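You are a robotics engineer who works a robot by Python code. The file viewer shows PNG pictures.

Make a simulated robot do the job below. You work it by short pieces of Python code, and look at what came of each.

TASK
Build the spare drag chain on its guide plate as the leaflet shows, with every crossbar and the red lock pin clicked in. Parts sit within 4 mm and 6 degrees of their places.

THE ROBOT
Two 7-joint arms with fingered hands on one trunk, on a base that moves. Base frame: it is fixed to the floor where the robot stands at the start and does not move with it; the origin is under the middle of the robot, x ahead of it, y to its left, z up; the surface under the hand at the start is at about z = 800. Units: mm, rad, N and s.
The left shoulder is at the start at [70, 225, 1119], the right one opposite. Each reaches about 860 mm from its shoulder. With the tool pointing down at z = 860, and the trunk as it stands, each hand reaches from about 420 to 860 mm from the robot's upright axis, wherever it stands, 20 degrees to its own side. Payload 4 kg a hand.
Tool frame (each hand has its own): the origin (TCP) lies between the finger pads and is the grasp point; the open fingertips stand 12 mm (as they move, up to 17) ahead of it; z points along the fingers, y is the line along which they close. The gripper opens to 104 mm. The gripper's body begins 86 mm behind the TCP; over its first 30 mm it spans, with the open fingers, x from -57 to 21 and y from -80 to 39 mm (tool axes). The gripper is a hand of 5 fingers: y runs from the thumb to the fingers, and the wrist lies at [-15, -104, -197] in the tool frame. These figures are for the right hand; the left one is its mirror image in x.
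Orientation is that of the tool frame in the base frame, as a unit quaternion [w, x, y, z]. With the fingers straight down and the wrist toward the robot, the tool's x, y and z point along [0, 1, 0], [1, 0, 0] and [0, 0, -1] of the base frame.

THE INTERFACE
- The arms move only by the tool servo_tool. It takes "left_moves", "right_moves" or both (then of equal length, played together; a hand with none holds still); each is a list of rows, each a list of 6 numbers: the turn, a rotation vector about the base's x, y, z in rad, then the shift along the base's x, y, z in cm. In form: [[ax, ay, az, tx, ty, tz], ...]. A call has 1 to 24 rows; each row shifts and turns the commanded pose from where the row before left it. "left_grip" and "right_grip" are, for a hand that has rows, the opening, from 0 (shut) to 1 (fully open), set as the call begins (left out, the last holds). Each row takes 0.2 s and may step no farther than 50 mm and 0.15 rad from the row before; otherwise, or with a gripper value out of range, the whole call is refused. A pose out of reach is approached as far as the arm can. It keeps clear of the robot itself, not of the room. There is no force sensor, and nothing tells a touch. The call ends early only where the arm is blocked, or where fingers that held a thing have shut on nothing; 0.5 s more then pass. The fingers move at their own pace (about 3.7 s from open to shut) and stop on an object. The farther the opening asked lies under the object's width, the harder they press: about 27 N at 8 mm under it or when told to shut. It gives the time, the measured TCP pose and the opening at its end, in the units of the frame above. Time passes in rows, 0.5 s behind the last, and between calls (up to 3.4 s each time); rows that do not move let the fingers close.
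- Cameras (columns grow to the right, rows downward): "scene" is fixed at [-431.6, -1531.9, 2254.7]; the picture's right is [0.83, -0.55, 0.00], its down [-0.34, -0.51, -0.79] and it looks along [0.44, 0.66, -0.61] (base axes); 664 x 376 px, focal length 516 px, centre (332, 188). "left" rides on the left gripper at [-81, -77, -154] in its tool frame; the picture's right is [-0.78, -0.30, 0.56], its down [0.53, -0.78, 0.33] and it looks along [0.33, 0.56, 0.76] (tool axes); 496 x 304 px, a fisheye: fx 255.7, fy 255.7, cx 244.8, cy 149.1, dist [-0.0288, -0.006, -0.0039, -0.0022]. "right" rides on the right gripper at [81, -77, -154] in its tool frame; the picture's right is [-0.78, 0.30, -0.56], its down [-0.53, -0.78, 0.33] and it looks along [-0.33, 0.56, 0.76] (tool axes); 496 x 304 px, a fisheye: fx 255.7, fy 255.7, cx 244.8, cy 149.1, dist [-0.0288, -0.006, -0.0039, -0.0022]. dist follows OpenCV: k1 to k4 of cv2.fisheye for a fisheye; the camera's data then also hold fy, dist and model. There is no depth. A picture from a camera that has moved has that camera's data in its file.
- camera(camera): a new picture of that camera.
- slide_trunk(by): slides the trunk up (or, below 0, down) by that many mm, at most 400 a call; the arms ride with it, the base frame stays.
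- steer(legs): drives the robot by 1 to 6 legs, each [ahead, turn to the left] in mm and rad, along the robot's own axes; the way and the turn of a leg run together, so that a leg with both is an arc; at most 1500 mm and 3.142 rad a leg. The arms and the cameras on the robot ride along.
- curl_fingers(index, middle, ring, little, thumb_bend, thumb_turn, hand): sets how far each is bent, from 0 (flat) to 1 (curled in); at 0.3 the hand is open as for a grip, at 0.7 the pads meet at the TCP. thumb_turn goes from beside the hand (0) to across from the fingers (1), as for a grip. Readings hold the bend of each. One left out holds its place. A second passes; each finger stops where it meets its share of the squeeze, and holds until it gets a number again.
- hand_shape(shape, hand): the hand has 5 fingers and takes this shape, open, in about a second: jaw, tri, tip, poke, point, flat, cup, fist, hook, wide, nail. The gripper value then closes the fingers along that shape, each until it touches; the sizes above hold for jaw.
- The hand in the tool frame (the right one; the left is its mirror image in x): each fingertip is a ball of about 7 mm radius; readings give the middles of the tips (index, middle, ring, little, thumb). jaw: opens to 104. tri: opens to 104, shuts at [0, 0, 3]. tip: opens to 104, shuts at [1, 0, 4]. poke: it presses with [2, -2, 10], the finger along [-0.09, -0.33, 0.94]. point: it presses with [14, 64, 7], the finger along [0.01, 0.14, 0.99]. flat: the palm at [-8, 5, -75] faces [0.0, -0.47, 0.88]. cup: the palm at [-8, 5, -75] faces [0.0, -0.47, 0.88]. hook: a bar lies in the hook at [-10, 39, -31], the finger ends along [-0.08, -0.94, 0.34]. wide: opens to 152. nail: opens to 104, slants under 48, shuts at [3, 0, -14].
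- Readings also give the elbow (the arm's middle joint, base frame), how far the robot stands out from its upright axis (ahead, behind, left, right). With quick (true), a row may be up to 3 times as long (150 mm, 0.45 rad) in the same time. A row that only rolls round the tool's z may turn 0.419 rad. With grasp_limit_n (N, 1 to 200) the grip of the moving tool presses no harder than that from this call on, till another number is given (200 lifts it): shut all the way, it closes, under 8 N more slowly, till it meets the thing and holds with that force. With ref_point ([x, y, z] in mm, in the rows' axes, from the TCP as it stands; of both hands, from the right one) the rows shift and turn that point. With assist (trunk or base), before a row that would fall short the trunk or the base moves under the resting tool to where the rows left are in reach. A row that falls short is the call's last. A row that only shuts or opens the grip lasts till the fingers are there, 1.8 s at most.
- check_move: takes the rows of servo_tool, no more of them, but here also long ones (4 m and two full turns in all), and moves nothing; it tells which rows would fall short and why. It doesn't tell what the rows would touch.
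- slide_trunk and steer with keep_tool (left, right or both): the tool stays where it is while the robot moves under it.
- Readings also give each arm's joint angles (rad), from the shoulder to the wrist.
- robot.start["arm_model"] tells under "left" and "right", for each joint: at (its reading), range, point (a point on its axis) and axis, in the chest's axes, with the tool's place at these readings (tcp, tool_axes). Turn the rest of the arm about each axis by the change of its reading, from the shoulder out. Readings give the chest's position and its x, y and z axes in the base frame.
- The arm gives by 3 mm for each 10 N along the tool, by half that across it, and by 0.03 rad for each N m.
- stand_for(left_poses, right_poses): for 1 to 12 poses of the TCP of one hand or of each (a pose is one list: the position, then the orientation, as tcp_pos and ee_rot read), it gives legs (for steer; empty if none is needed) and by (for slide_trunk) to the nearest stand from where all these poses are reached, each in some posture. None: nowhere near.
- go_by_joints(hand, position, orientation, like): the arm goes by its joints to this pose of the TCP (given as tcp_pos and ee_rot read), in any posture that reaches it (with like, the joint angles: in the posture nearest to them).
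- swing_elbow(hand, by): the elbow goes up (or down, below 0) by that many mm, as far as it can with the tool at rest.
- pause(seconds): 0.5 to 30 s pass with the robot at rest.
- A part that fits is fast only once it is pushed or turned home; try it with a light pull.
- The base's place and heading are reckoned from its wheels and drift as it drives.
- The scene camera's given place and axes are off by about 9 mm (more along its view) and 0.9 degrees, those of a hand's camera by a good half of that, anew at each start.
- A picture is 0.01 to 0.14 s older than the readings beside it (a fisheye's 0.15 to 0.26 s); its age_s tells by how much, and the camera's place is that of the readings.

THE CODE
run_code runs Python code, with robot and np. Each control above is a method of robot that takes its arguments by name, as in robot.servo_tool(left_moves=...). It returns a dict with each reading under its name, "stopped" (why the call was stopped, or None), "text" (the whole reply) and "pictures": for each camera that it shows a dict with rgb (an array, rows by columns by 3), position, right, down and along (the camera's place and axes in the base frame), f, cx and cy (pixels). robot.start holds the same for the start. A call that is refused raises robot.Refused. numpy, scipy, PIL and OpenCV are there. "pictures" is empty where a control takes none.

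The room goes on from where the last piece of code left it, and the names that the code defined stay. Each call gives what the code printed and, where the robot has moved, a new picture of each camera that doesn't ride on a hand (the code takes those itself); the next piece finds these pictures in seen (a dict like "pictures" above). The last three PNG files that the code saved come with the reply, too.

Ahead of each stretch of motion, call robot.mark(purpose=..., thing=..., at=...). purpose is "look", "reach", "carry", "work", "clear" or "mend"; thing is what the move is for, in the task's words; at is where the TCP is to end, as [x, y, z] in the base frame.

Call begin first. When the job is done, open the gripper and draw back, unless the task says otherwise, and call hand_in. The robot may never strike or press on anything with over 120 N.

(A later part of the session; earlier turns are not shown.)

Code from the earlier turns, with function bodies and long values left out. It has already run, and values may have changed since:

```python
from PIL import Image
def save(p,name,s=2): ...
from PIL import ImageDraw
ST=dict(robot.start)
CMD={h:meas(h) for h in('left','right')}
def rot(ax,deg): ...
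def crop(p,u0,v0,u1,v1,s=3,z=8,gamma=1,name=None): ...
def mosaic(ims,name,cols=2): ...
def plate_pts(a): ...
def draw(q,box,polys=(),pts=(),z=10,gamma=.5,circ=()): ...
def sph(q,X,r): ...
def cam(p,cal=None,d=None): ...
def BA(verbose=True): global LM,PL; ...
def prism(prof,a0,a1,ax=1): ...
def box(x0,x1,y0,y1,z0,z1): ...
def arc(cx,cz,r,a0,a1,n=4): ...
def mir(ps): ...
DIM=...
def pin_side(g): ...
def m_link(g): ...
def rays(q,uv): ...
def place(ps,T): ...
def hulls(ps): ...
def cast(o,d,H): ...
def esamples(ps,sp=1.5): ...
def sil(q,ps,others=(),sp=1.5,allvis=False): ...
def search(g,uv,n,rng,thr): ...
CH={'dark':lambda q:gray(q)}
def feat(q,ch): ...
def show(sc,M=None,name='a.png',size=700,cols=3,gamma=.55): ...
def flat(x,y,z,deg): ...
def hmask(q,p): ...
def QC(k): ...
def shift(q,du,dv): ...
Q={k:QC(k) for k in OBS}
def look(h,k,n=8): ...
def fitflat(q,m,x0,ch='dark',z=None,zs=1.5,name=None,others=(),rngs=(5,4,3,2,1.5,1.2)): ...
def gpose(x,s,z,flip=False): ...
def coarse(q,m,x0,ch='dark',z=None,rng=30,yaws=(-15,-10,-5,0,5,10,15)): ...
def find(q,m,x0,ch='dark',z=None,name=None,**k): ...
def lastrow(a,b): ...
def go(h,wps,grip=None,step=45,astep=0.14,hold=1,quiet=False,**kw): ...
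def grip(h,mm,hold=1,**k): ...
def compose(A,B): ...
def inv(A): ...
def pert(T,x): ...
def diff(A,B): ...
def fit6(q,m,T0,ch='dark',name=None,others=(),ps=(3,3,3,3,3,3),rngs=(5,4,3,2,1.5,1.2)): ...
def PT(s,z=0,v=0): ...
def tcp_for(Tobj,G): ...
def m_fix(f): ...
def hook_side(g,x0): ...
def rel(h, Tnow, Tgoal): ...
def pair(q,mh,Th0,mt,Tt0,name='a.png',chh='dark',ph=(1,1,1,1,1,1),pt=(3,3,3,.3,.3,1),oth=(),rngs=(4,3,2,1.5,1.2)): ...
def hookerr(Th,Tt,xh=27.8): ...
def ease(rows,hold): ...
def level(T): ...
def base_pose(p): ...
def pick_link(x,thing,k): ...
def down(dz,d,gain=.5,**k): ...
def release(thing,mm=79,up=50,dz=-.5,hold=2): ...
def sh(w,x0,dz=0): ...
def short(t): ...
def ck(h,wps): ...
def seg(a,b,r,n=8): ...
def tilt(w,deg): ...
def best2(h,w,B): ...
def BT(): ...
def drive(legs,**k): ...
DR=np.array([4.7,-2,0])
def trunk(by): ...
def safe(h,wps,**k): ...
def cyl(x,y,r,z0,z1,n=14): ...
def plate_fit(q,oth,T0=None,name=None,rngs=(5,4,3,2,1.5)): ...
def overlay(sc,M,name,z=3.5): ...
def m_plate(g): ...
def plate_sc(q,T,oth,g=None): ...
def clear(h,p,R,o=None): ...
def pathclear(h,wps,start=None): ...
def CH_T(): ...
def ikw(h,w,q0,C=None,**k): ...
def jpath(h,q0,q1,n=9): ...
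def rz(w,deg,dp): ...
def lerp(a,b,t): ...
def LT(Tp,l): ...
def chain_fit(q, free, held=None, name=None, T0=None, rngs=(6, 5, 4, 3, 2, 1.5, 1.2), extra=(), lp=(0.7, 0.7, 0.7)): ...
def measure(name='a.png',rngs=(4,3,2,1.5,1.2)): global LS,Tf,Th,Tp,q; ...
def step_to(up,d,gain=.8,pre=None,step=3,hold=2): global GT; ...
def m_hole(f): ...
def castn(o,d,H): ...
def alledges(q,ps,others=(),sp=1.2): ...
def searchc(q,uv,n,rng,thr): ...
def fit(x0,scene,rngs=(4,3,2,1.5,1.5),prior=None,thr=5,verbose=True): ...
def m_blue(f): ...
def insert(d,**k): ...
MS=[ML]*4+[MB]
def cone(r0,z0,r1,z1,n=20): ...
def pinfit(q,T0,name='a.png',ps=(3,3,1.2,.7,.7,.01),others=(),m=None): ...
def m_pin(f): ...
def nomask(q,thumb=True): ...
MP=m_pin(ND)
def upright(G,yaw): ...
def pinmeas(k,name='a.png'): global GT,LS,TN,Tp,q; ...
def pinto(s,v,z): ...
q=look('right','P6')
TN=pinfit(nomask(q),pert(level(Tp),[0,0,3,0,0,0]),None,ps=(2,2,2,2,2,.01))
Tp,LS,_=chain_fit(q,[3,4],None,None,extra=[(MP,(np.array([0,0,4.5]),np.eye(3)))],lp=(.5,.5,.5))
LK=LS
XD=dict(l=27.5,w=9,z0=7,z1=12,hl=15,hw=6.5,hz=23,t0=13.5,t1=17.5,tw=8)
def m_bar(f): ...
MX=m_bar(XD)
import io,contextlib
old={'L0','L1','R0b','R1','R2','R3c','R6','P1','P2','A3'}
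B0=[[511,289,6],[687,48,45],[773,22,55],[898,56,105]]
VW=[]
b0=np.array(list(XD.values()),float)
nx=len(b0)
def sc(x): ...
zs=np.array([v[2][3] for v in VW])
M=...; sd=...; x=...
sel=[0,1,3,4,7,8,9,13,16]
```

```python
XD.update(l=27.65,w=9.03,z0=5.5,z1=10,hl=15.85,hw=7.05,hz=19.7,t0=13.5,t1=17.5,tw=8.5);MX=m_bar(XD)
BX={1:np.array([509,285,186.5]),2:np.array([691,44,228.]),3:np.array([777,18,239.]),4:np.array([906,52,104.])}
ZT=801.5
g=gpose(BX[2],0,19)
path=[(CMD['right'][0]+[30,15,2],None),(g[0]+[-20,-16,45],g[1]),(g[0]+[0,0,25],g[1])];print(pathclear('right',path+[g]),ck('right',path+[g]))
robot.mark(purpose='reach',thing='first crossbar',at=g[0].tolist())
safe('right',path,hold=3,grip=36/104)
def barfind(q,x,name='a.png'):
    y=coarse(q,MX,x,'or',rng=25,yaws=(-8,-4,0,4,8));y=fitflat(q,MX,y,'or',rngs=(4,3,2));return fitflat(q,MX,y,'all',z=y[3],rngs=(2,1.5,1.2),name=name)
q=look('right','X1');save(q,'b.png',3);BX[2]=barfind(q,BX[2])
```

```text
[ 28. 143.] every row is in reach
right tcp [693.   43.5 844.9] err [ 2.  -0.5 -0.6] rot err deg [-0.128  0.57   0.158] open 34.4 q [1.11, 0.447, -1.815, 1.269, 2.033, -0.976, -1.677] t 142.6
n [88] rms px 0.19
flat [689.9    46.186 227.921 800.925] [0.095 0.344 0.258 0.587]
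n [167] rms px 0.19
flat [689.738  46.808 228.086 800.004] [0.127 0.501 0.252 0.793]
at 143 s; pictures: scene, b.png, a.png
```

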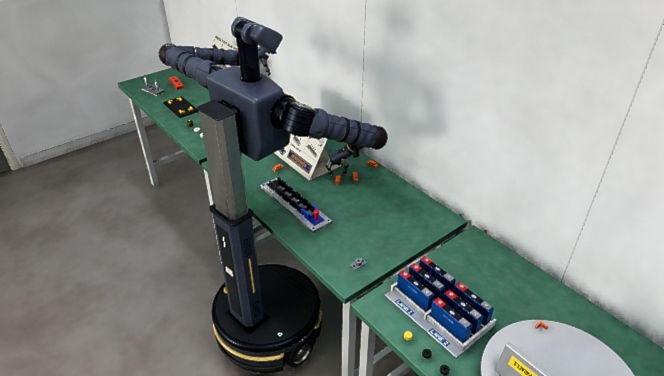

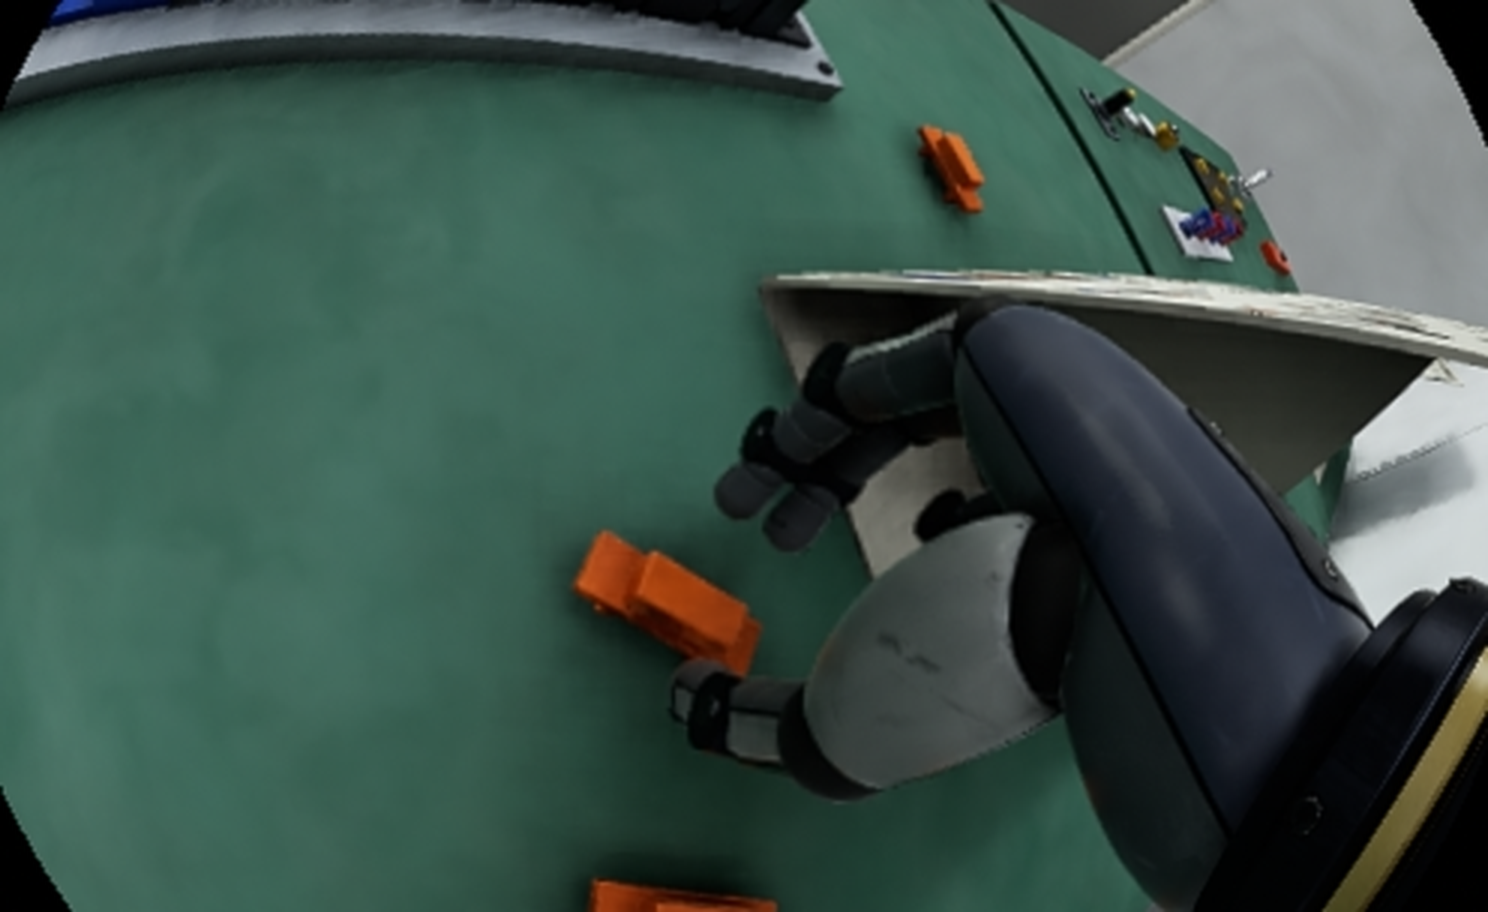

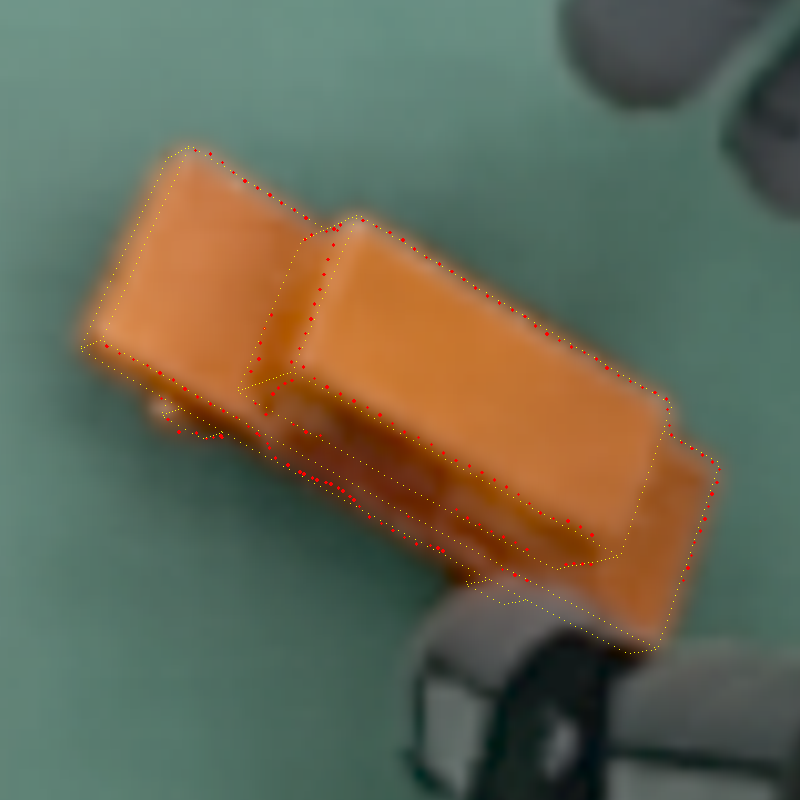

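```python
def barfit(q,T0,ps,name=None,others=(),rngs=(4,3,2,1.5,1.2)):
    sc=lambda x:[(q,place(MX,pert(T0,x)),others,c) for c in('or','all')]
    x,sd,M=fit(np.zeros(6),sc,rngs=rngs,prior=lambda x:x/np.array(ps));print('bar',x,sd)
    if name:show(sc(x),M,name,size=750)
    return pert(T0,x)
g=gpose(BX[2],0,17.8);robot.mark(purpose='reach',thing='first crossbar',at=g[0].tolist())
go('right',[g],step=13,hold=2)
q=look('right','X2');T=barfit(q,flat(*BX[2][[0,1,3,2]]),(3,3,1.5,.3,.3,2));GX=compose(inv(q['T']),T);print('tcp in bar',inv(GX)[0])
assert np.hypot(*inv(GX)[0][:2])<3 and 17.3<inv(GX)[0][2]<20.7
grip('right',3,hold=2)
w=tcp_for(pert(PT(LK[0][0],DIM['hb']-XD['z0']),[0,0,0,0,0,90]),GX)
robot.mark(purpose='carry',thing='first crossbar',at=w[0].tolist())
go('right',[(g[0]+[0,0,10],None,10),(g[0]+[-30,-25,55],rot('z',-7)@g[1])],hold=1)
q=look('right','X3');save(q,'b.png',3);T=barfit(q,compose(q['T'],GX),(2,2,1,4,3,3),'a.png');print(ST['right_fingertips'])
```

```text
right tcp [691.9  44.9 818.3] err [ 2.162 -1.908 -1.   ] rot err deg [-0.082  0.465  0.432] open 34.4 q [1.056, 0.403, -1.801, 1.18, 2.028, -0.977, -1.733] t 143.9
n [76, 180] rms px 0.20
bar [-0.07   0.42  -0.987  0.129  0.161 -0.126] [0.223 0.3   0.542 0.259 0.276 0.228]
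tcp in bar [ 0.008  0.202 20.083]
grip None 13.5 [[8.5, 13.4, 2.8], [-8.7, 12.9, 3.2], [-25.2, -5.7, -60.0], [-35.8, -6.5, -65.7], [0.7, -11.2, 3.3]] 145.8
right tcp [662.7  22.  872.8] err [ 2.962  0.192 -1.5  ] rot err deg [0.201 0.443 0.388] open 10.1 q [1.166, 0.611, -1.861, 1.562, 1.958, -0.836, -1.457] t 147.5
n [52, 122] rms px 0.19
bar [ 1.349 -1.812 -0.579  5.329 -3.681  1.164] [0.281 0.343 0.572 0.573 0.59  0.442]
[[8.9, 12.7, 4.3], [-7.9, 13.2, 4.7], [-24.9, -5.9, -61.3], [-35.9, -7.1, -66.9], [1.4, -11.0, 3.4]]
at 147 s; pictures: scene, b.png, a.png
```

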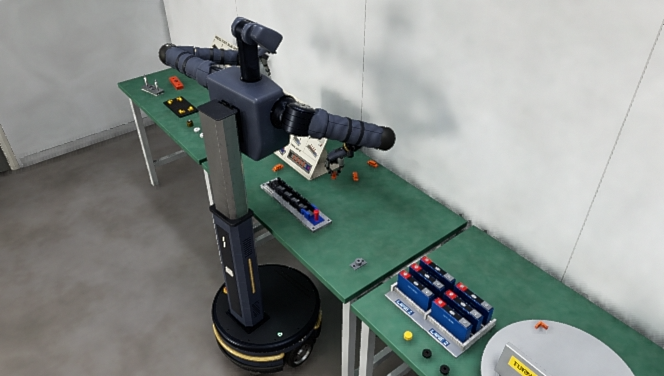

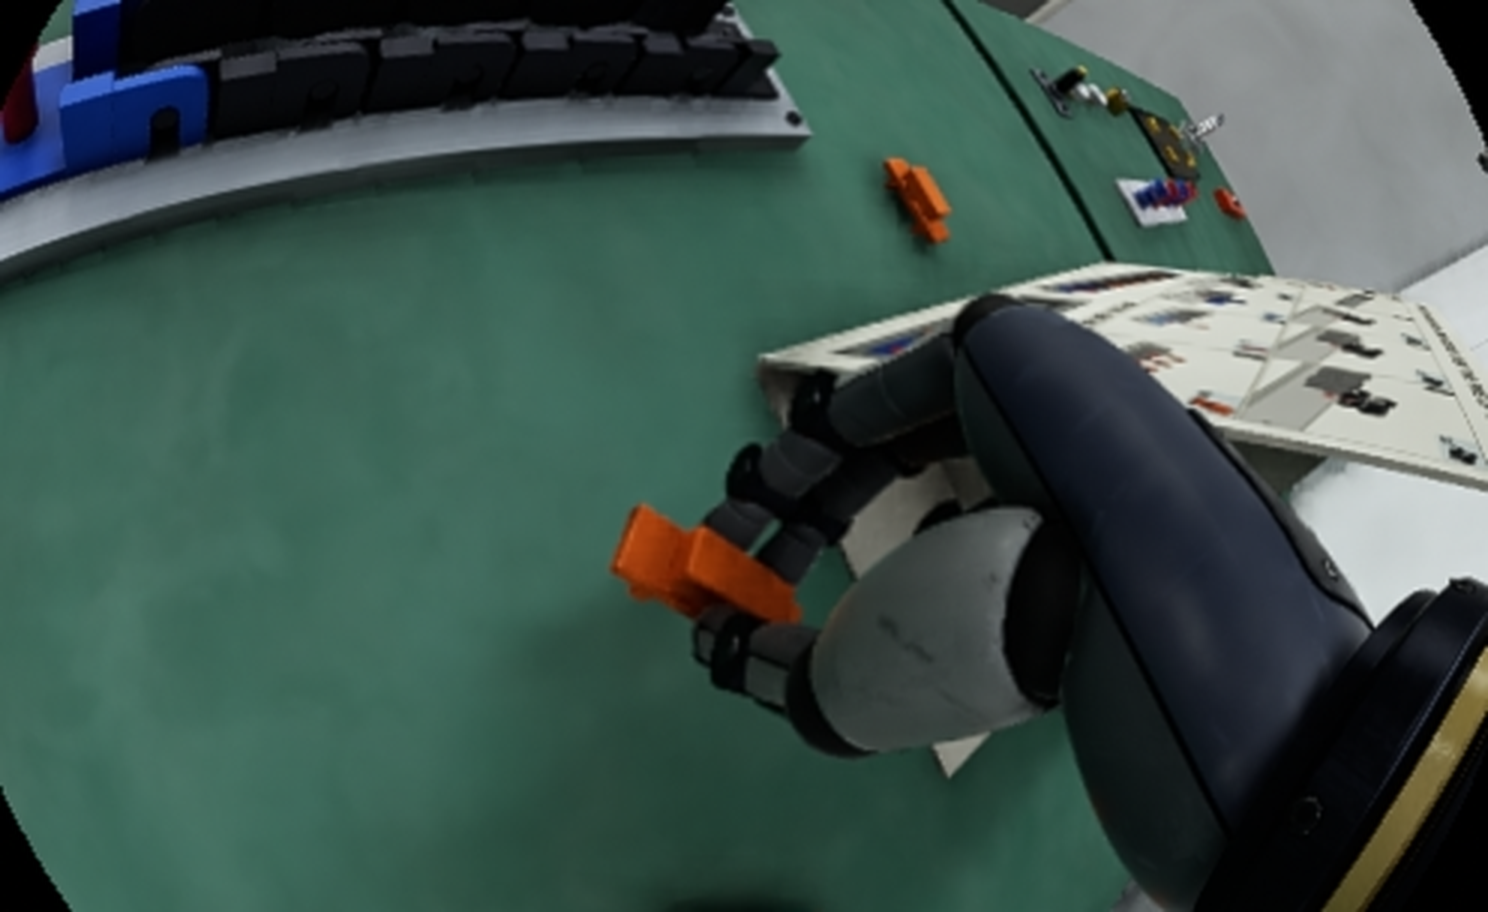

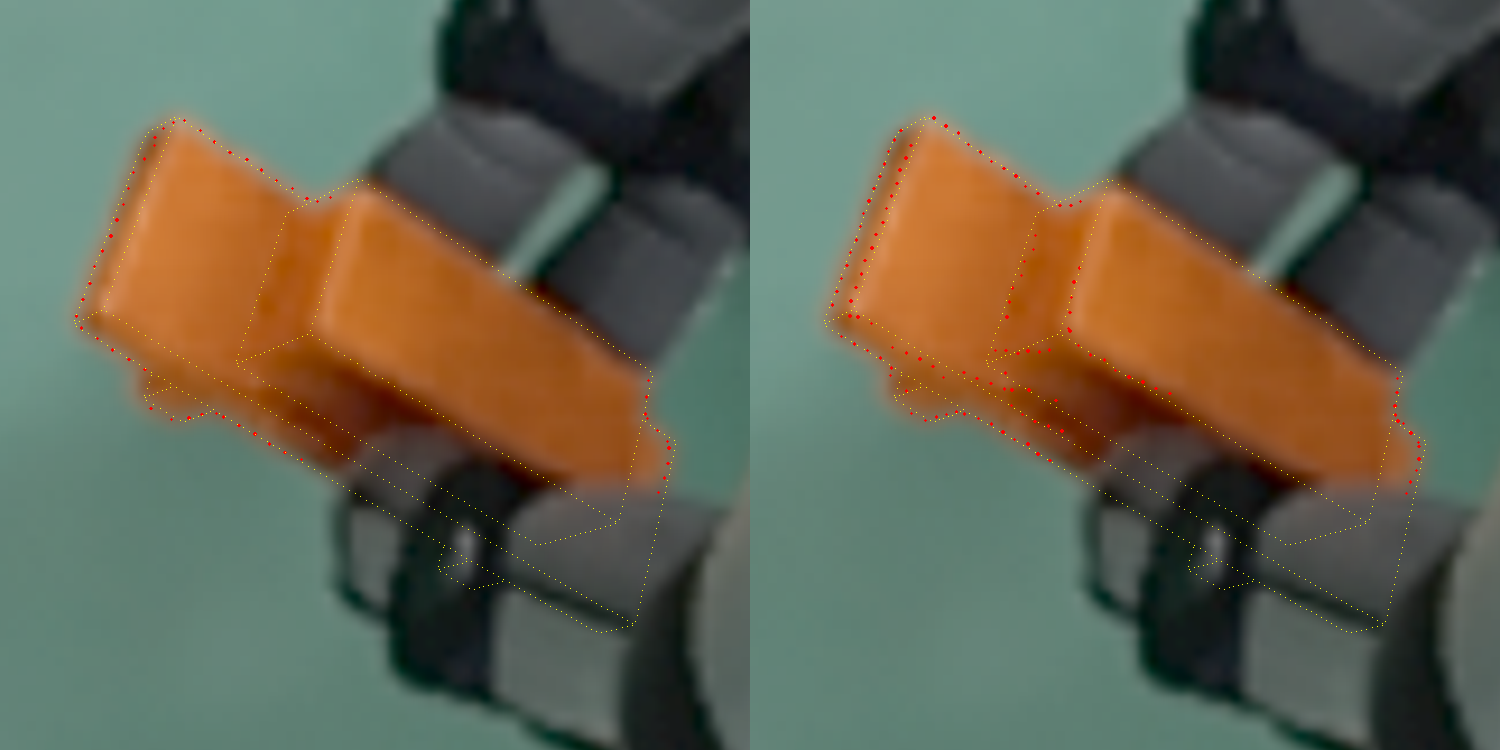

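```python
import inspect
q=look('right','X3b')
print(GX, diff(compose(q['T'],GX),T))
q2=nomask(q)
T1=barfit(q2,T,(2,2,2,3,3,3),name='a.png')
print(diff(compose(q['T'],GX),T1))
save(q,'b.png',3)
print(T1)
```

```text
(array([-0.104,  0.126, 20.083]), array([[ 1.   ,  0.004,  0.005],
       [ 0.004, -1.   ,  0.004],
       [ 0.005, -0.004, -1.   ]])) [ 1.349 -1.812 -0.579  5.329 -3.681  1.164]
n [68, 146] rms px 0.19
bar [-0.294  0.026 -0.406  0.25   0.358 -0.891] [0.322 0.429 0.537 0.613 0.643 0.504]
[ 1.08  -1.753 -0.999  5.604 -3.279  0.298]
(array([658.318,  22.649, 852.912]), array([[-0.753,  0.658, -0.025],
       [-0.656, -0.747,  0.11 ],
       [ 0.054,  0.099,  0.994]]))
at 147 s; pictures: a.png, b.png
```

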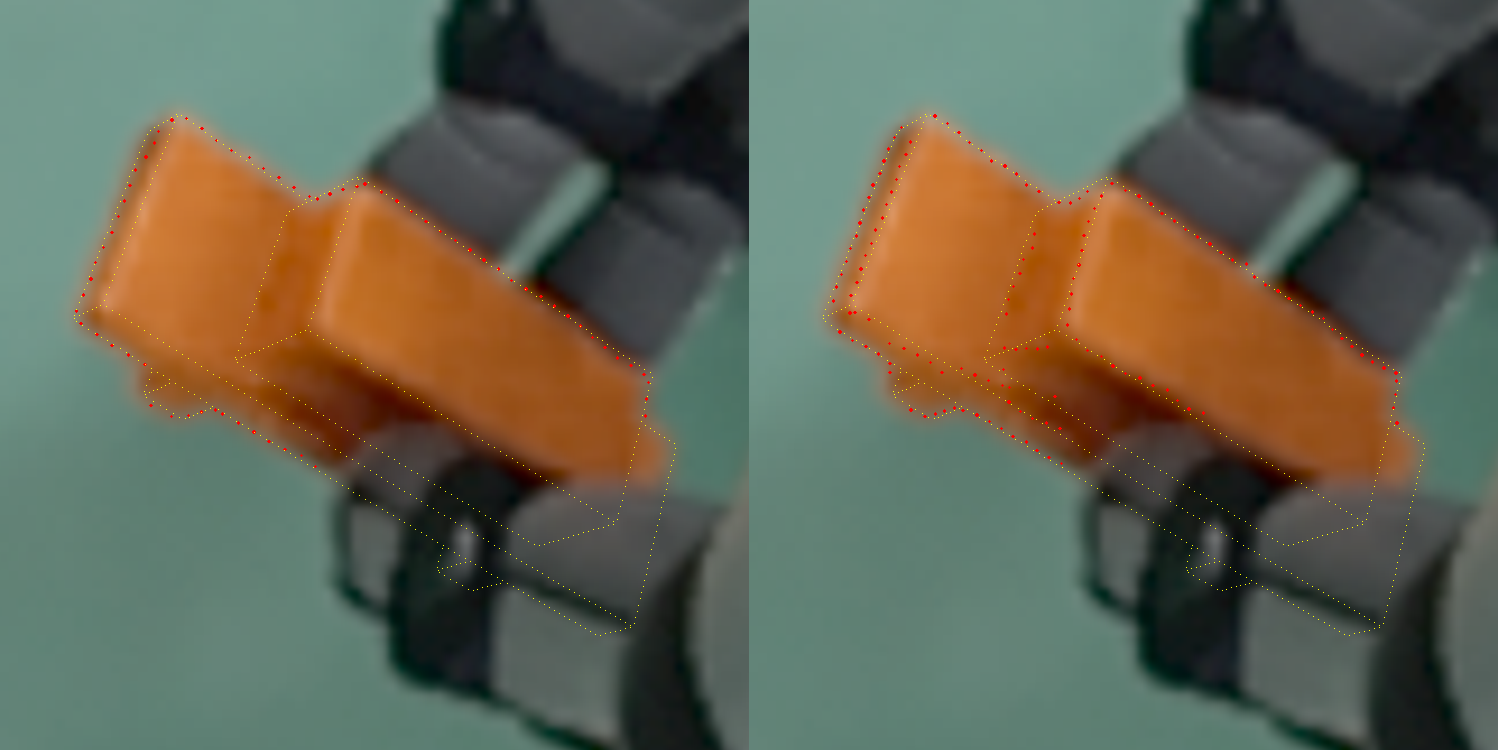

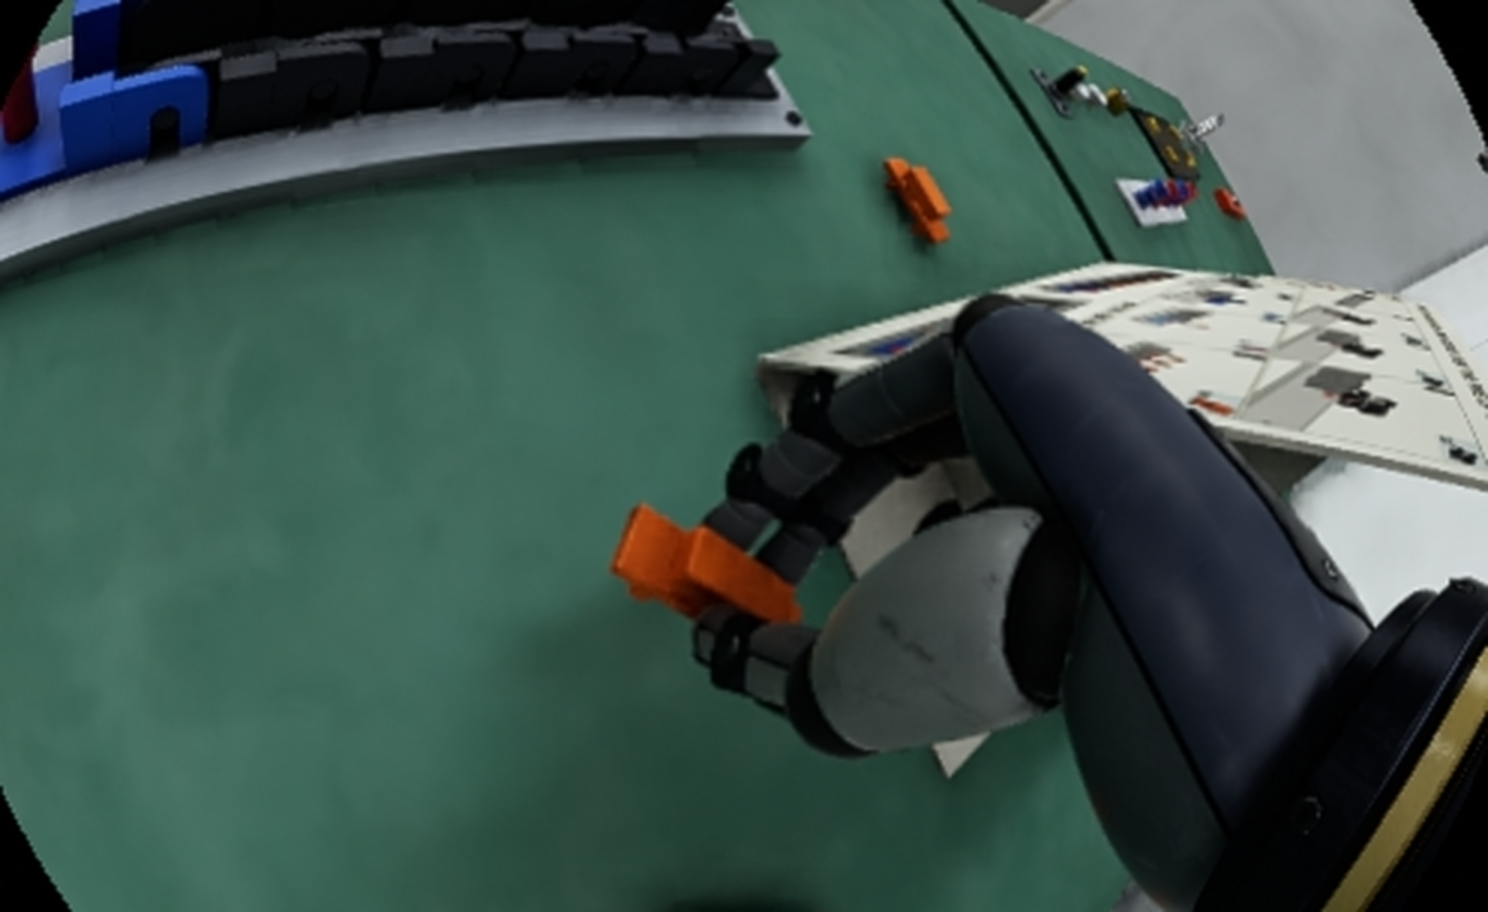

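```python
GX0=GX
GX=compose(inv(q['T']),T1)
def XT(k,z=0,T0=None):return pert(LT(T0 or PT(0),LK[k]),[0,0,DIM['hb']-XD['z0']+z,0,0,90])
w=tcp_for(XT(0,20),GX);print(w,XT(0))
print(ck('right',[w]),pathclear('right',[w]))
print(ck('right',[w,tcp_for(XT(0,-8),GX)]))
for k in (1,2,3):print(k,ck('right',[tcp_for(XT(k,20),GX),tcp_for(XT(k,-8),GX)]))
print(ST['right_fingertips'])
```

```text
(array([431.23 ,  99.796, 878.861]), array([[-0.997, -0.066,  0.046],
       [-0.061,  0.993,  0.104],
       [-0.053,  0.101, -0.993]])) (array([431.115, 103.806, 838.045]), array([[-0.998,  0.064,  0.   ],
       [-0.064, -0.998,  0.   ],
       [ 0.   ,  0.   ,  1.   ]]))
every row is in reach [ 31. 205.]
every row is in reach
1 every row is in reach
2 every row is in reach
3 every row is in reach
[[8.9, 12.7, 4.3], [-7.9, 13.2, 4.7], [-24.9, -5.9, -61.3], [-35.9, -7.1, -66.9], [1.4, -11.0, 3.4]]
at 147 s; pictures: scene
```

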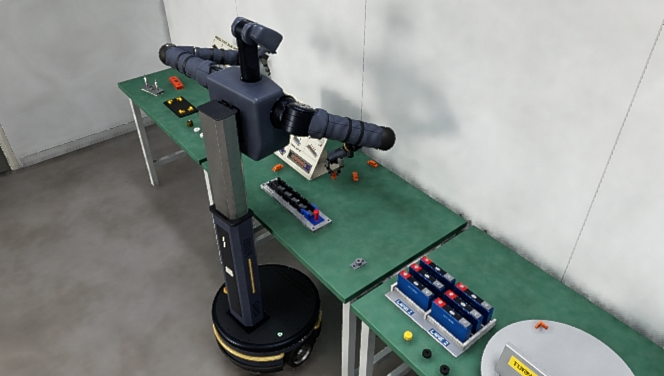

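```python
robot.mark(purpose='carry',thing='first crossbar',at=tcp_for(XT(0),GX)[0].tolist())
w=tcp_for(XT(0,18),GX)
m=lerp(CMD['right'],w,.7);m=(m[0]+[-10,-12,15],m[1])
print(pathclear('right',[m,w]))
safe('right',[m,w],hold=3)
q=look('right','X4')
save(q,'b.png',3)
Th0=compose(q['T'],GX)
q2=nomask(q)
Tp,ls,Th=chain_fit(q,[0,1],held=(MX,Th0,'or'),name='a.png')
print(diff(pert(LT(Tp,ls[0]),[0,0,DIM['hb']-XD['z0'],0,0,90]),Th))
```

```text
[ 34. 206.]
right tcp [432.7  98.9 877.8] err [ 1.47  -0.896  0.939] rot err deg [0.385 0.194 0.253] open 8.7 q [0.457, 0.607, -1.663, 2.183, 0.164, -0.819, 0.281] t 149.9
n [27, 16, 65, 75, 85, 38, 0, 0, 32] rms px 0.18
plate [ 0.673 -0.498  2.316  0.157  0.285  0.178] [0.157 0.372 0.511 0.177 0.099 0.071]
links [ 0.64  0.03 -0.04  0.1  -0.02  0.02 -0.02 -0.02 -0.02  0.    0.    0.    0.    0.    0.  ] [0.15 0.15 0.15]
held [ 0.951 -0.428  0.259 -0.572 -1.297 -1.493] [0.61  0.738 0.878 1.309 1.145 1.133]
[ 0.485  1.237 17.387 -0.977 -1.195 -1.547]
at 150 s; pictures: scene, b.png, a.png
```

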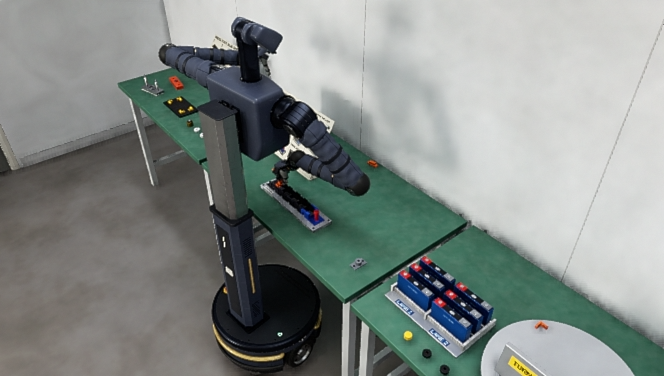

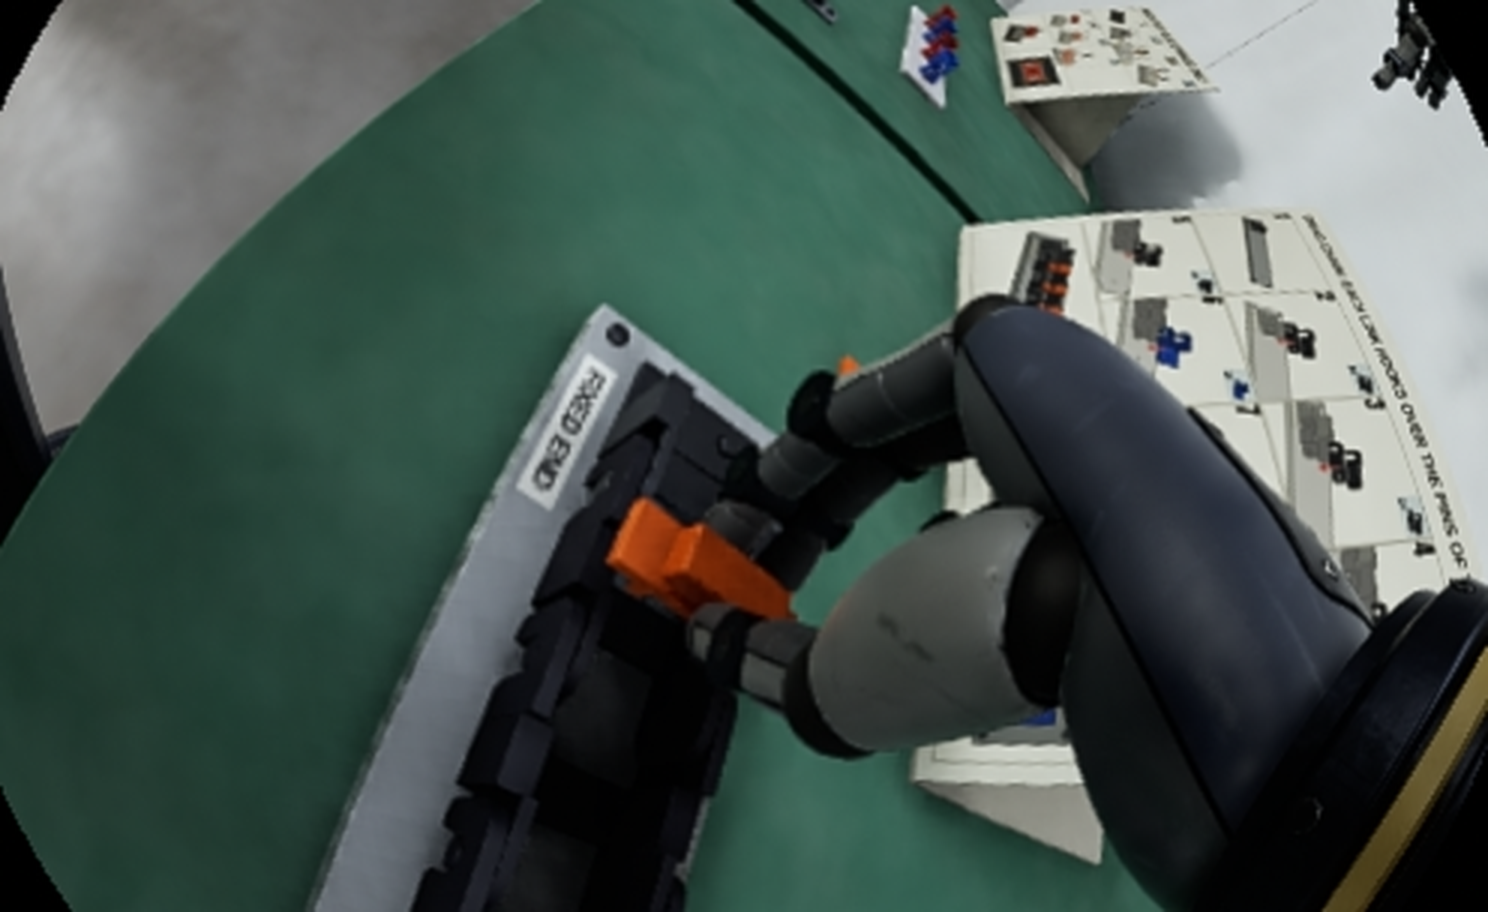

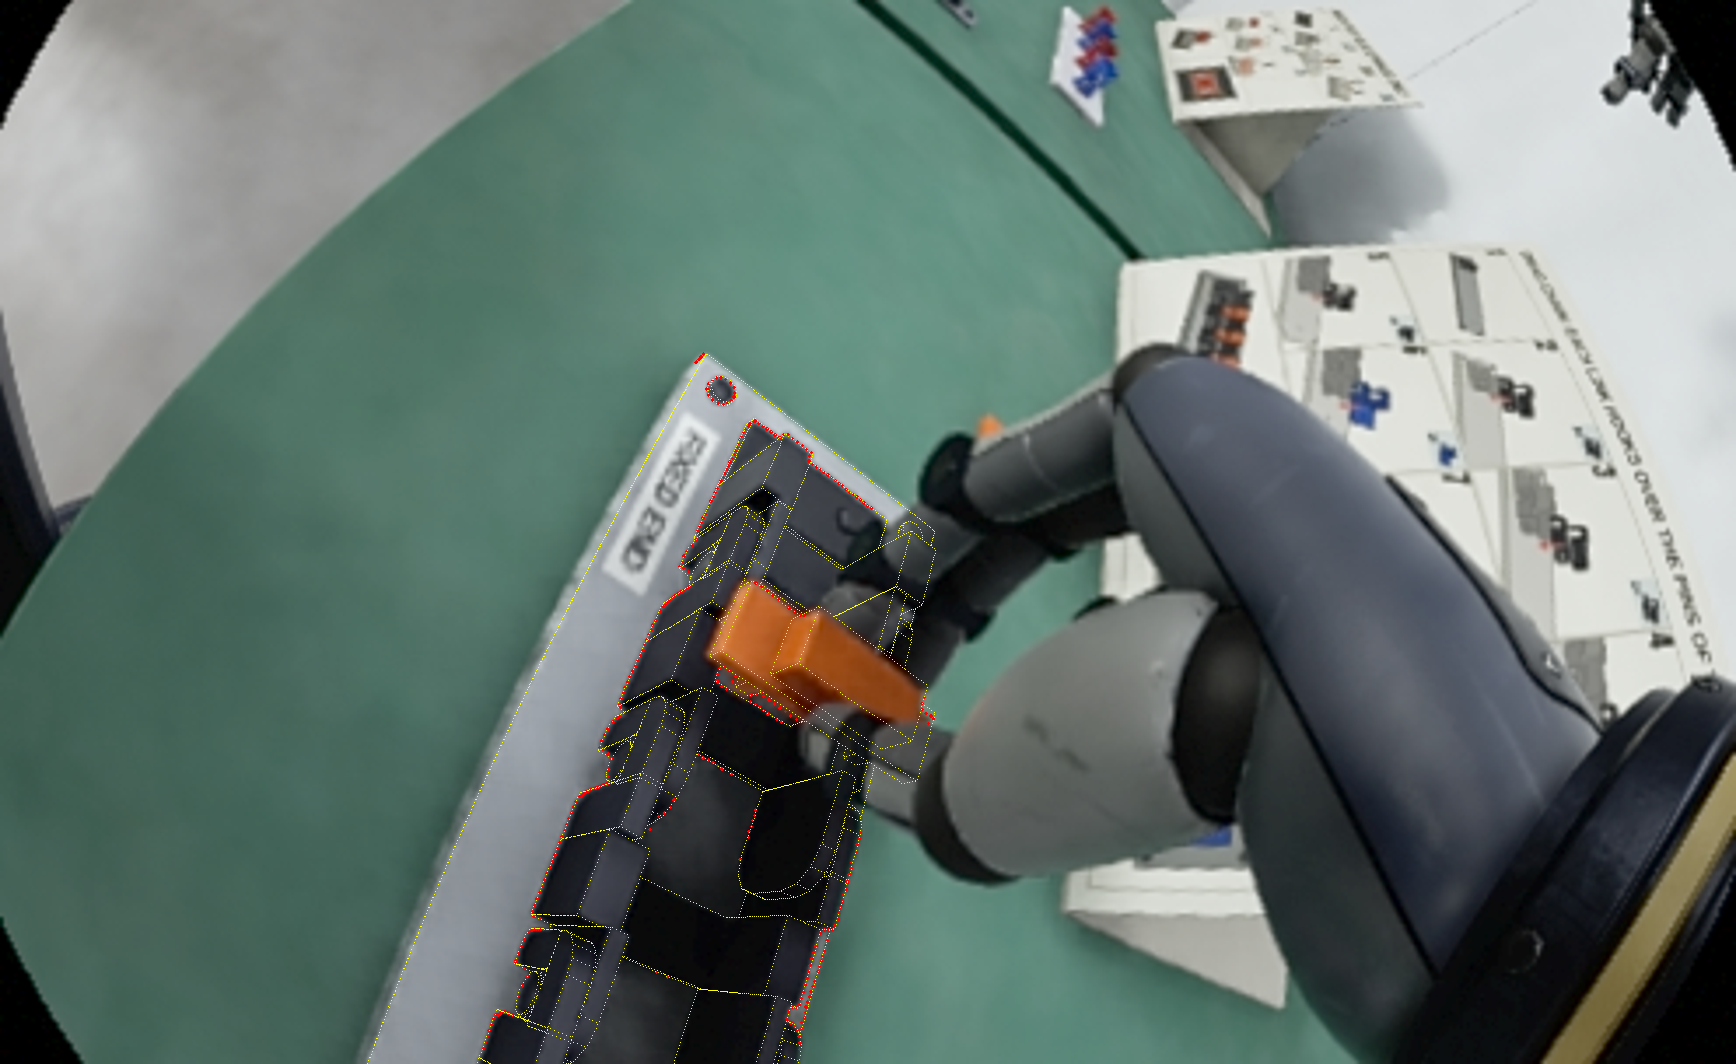

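```python
print(ST['right_fingertips'])
Tb=barfit(q2,Th0,(1.5,1.5,1.5,2,2,2),name='a.png')
Tp,ls,Th=chain_fit(q,[0,1],extra=[],held=None,T0=Tp) if 0 else (Tp,ls,Th)
Tg=pert(LT(Tp,ls[0]),[0,0,DIM['hb']-XD['z0'],0,0,90])
print(diff(Tg,Tb))
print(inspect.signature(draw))
im=draw(q,(160,120,300,260),z=8,gamma=.5);dd=ImageDraw.Draw(im)
im.save('b.png')
```

```text
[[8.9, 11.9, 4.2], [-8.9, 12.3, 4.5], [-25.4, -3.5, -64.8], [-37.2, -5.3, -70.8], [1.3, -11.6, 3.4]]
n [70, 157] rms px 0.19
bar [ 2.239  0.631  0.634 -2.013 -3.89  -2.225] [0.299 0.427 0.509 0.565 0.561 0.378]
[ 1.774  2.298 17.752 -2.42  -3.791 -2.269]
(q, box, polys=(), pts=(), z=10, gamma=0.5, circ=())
at 150 s; pictures: a.png, b.png
```

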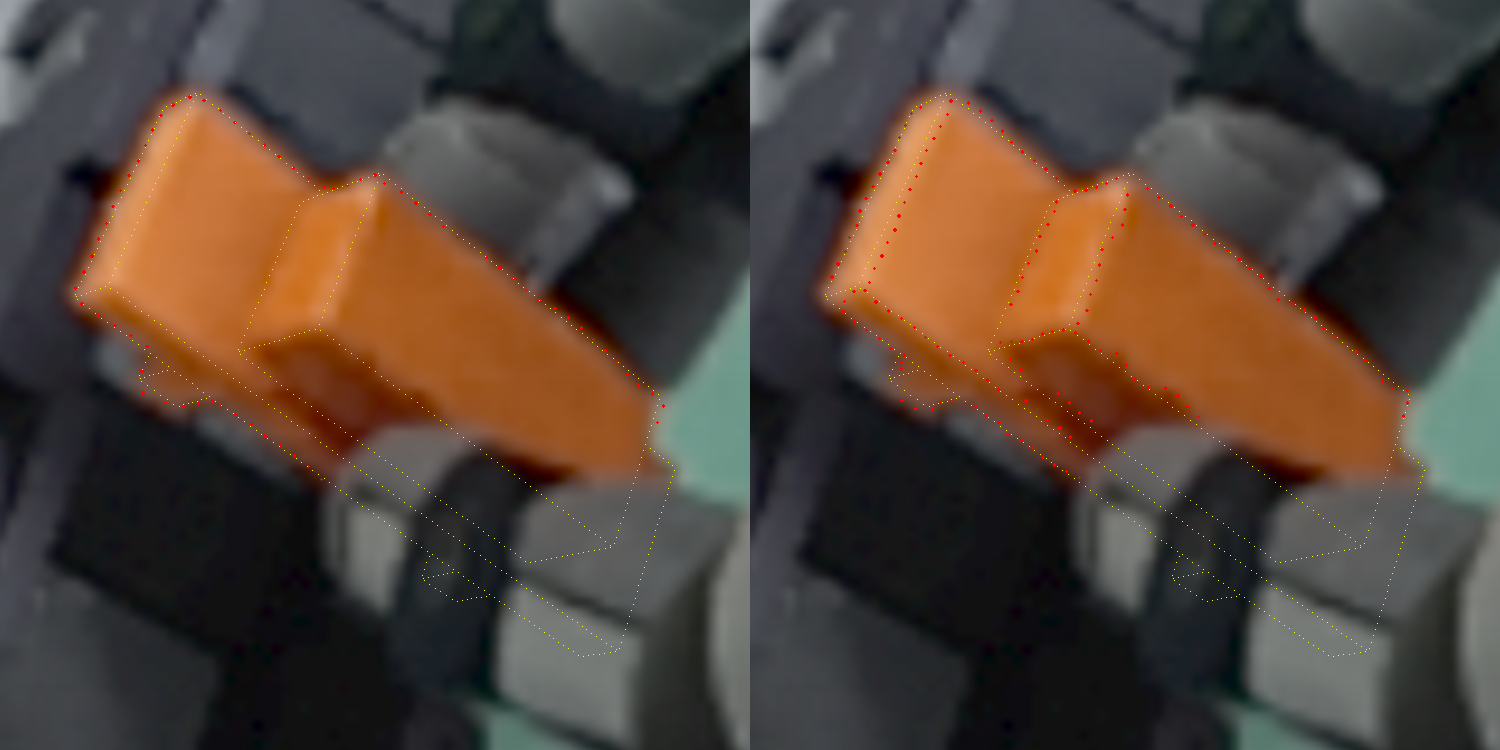

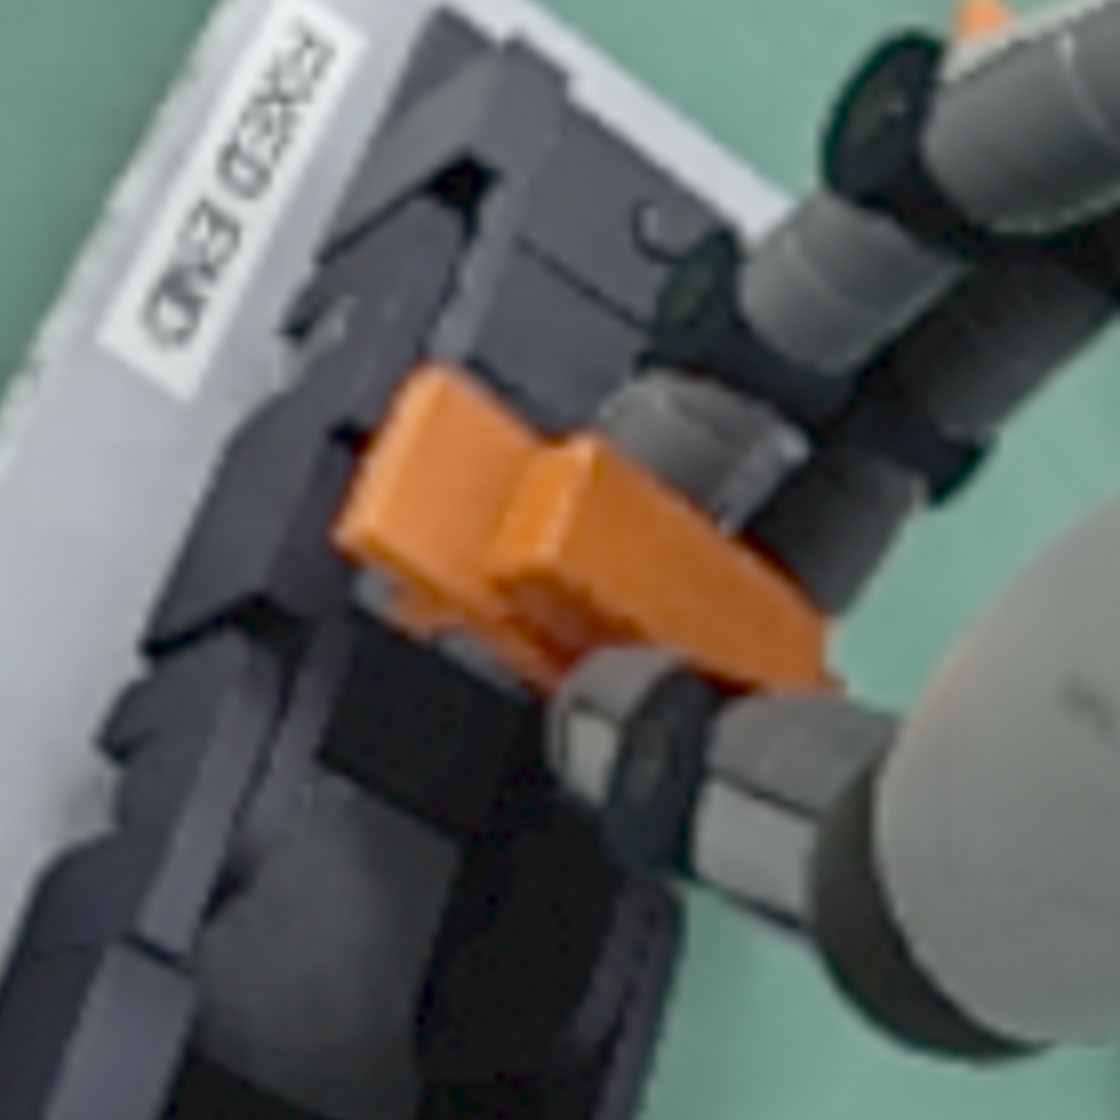

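```python
def barmeas(key,k,G,name='a.png',ps=(1.5,1.5,1.5,2,2,2),T0=None):
    q=look('right',key);q2=nomask(q);Th0=compose(q['T'],G)
    ex=[(MX,compose(inv(PT(0)),XT(j))) for j in DONE]
    Tb=barfit(q2,Th0,ps)
    Tp,ls,_=chain_fit(q,[k,min(k+1,4)],extra=ex+[(MX,compose(inv(T0 or PT(0)),Tb))],T0=T0,lp=(.5,.5,.5))
    Tg=pert(LT(Tp,ls[k]),[0,0,DIM['hb']-XD['z0'],0,0,90]);print('bar vs seat',diff(Tg,Tb))
    box=(160,120,300,260);z=8;im=draw(q,box,z=z,gamma=.5);dd=ImageDraw.Draw(im)
    for ps_,c in ((place(MX,Tb),(255,255,0)),(place(MS[k],LT(Tp,ls[k])),(0,255,255))):
        dd.point([tuple((x-np.array(box[:2]))*z) for x in sil(q2,ps_,(),.5,True)],fill=c)
    im.save(name)
    return q,Tp,Tg,Tb
DONE=[]
d=diff(Tg,Tb);goal=pert(Tg,np.r_[.2*d[:2],9,.2*d[3:]])
w=rel('right',Tb,goal);print(w[0]-CMD['right'][0])
GX=compose(inv(q['T']),Tb)
go('right',[w],step=6,hold=2)
q,Tp,Tg,Tb=barmeas('X5',0,GX,T0=Tp)
```

```text
[ 0.232  2.614 -8.491]
right tcp [433.2 102.3 868.3] err [ 1.739 -0.11  -0.07 ] rot err deg [0.194 0.55  0.179] open 8.8 q [0.461, 0.572, -1.681, 2.162, 0.138, -0.866, 0.253] t 151.0
n [70, 151] rms px 0.21
bar [ 1.118  0.742  1.227  0.654 -2.103 -0.311] [0.32  0.413 0.496 0.54  0.558 0.388]
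n [11, 16, 75, 48, 89, 39, 0, 0] rms px 0.19
plate [ 0.777 -0.311 -1.043 -0.206 -0.111  0.035] [0.154 0.373 0.522 0.218 0.101 0.07 ]
links [ 0.34  0.13 -0.14 -0.1   0.04  0.03 -0.07  0.01 -0.02  0.    0.    0.    0.    0.    0.  ] [0.15 0.15 0.15]
bar vs seat [ 1.382  1.413 10.686  0.323 -3.174 -0.715]
at 151 s; pictures: scene, a.png
```

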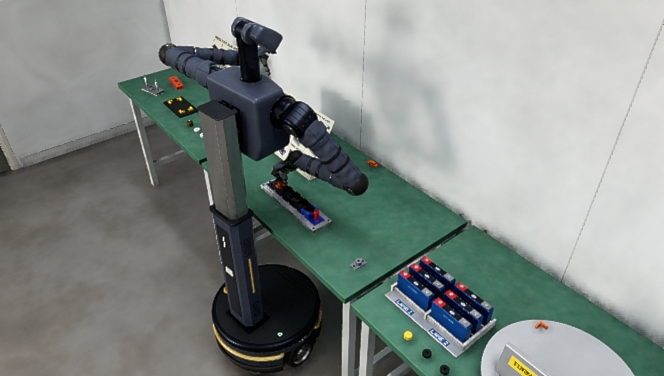

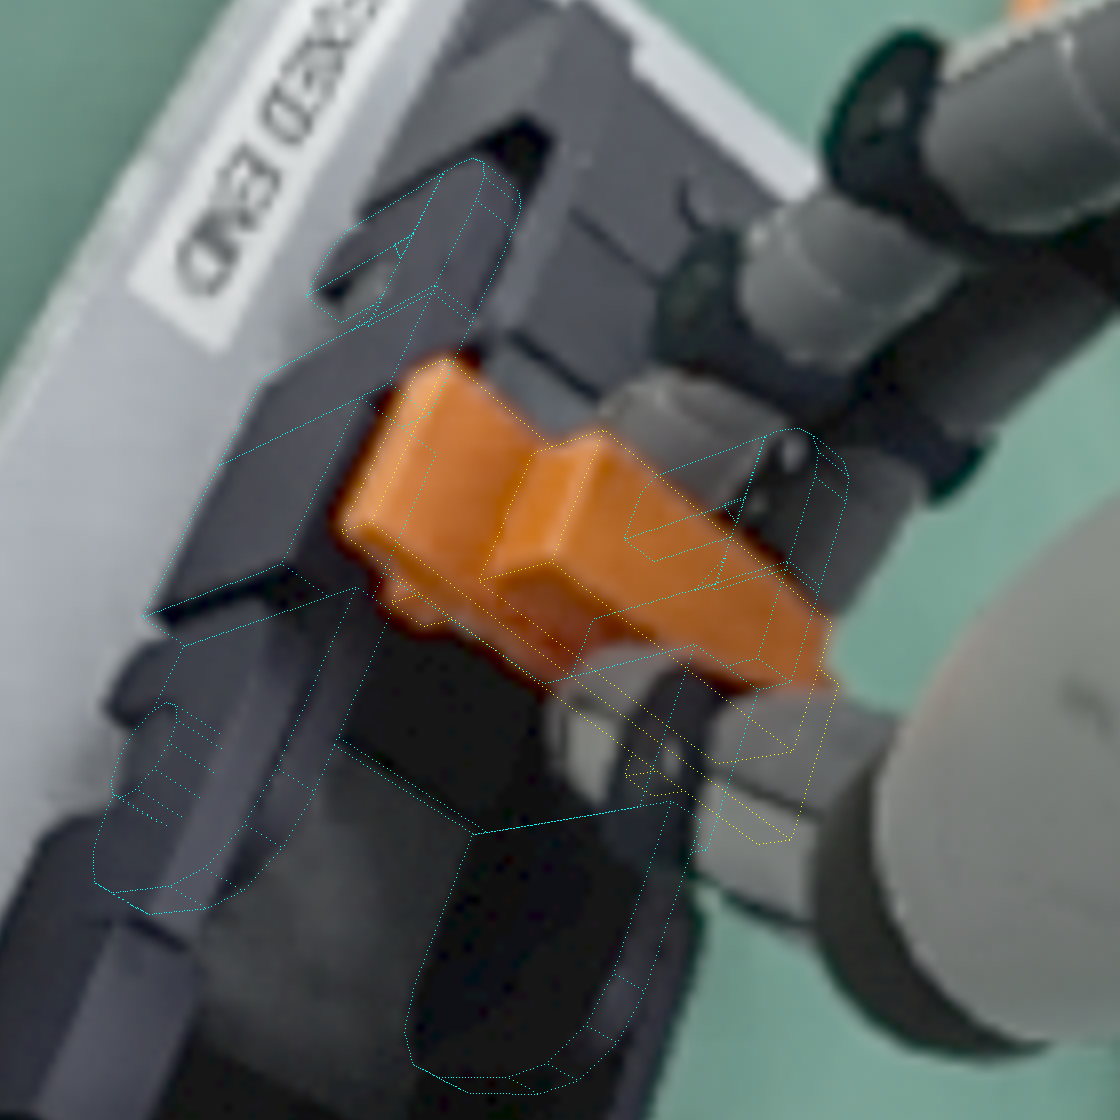

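```python
print(ST['right_fingertips'])
box=(195,160,275,215);z=9
ims=[]
G3=compose(inv(Q['X3b']['T']),T1)
for k in('X3b','X4','X5'):
    qq=nomask(Q[k]);im=draw(qq,box,z=z,gamma=.9);dd=ImageDraw.Draw(im)
    dd.point([tuple((x-np.array(box[:2]))*z) for x in sil(qq,place(MX,compose(qq['T'],G3)),(),.5,True)],fill=(255,255,0));ims.append(im)
    for ch in('or','all'):
        T0_=compose(qq['T'],G3);sc=lambda x:[(qq,place(MX,pert(T0_,x)),(),ch)]
        x,sd,M=fit(np.zeros(6),sc,rngs=(4,3,2,1.5,1.2,1.2),prior=lambda x:x/np.array([5,5,5,8,8,8]),verbose=False)
        Gk=pert(G3,x);print(k,ch,x.round(2),'rib mid in tool',(Gk[0]+Gk[1]@[0,0,16]).round(2))
W=Image.new('RGB',(ims[0].width*2,ims[0].height*2))
for i,im in enumerate(ims):W.paste(im,(im.width*(i%2),im.height*(i//2)))
W.save('a.png')
```

```text
[[8.5, 13.3, 3.7], [-8.9, 12.3, 4.5], [-25.4, -3.5, -64.8], [-37.2, -5.3, -70.8], [1.3, -11.6, 3.4]]
X3b or [-0.15 -0.16  0.26 -1.52  0.    0.13] rib mid in tool [-0.04  3.27  4.92]
X3b all [ 0.05  0.13 -0.    0.52  0.47 -0.4 ] rib mid in tool [0.31 3.51 5.19]
X4 or [ 1.8   0.28  0.74 -3.66 -1.92 -2.78] rib mid in tool [1.37 2.26 4.3 ]
X4 all [ 2.9   1.18  1.26 -1.49 -5.49 -1.6 ] rib mid in tool [1.43 2.02 3.78]
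X5 or [ 3.24  1.59  2.26 -2.14 -4.73 -3.47] rib mid in tool [1.94 1.52 2.69]
X5 all [ 3.7   1.74  2.32 -0.89 -7.03 -2.  ] rib mid in tool [1.74 1.72 2.72]
at 151 s; pictures: a.png
```

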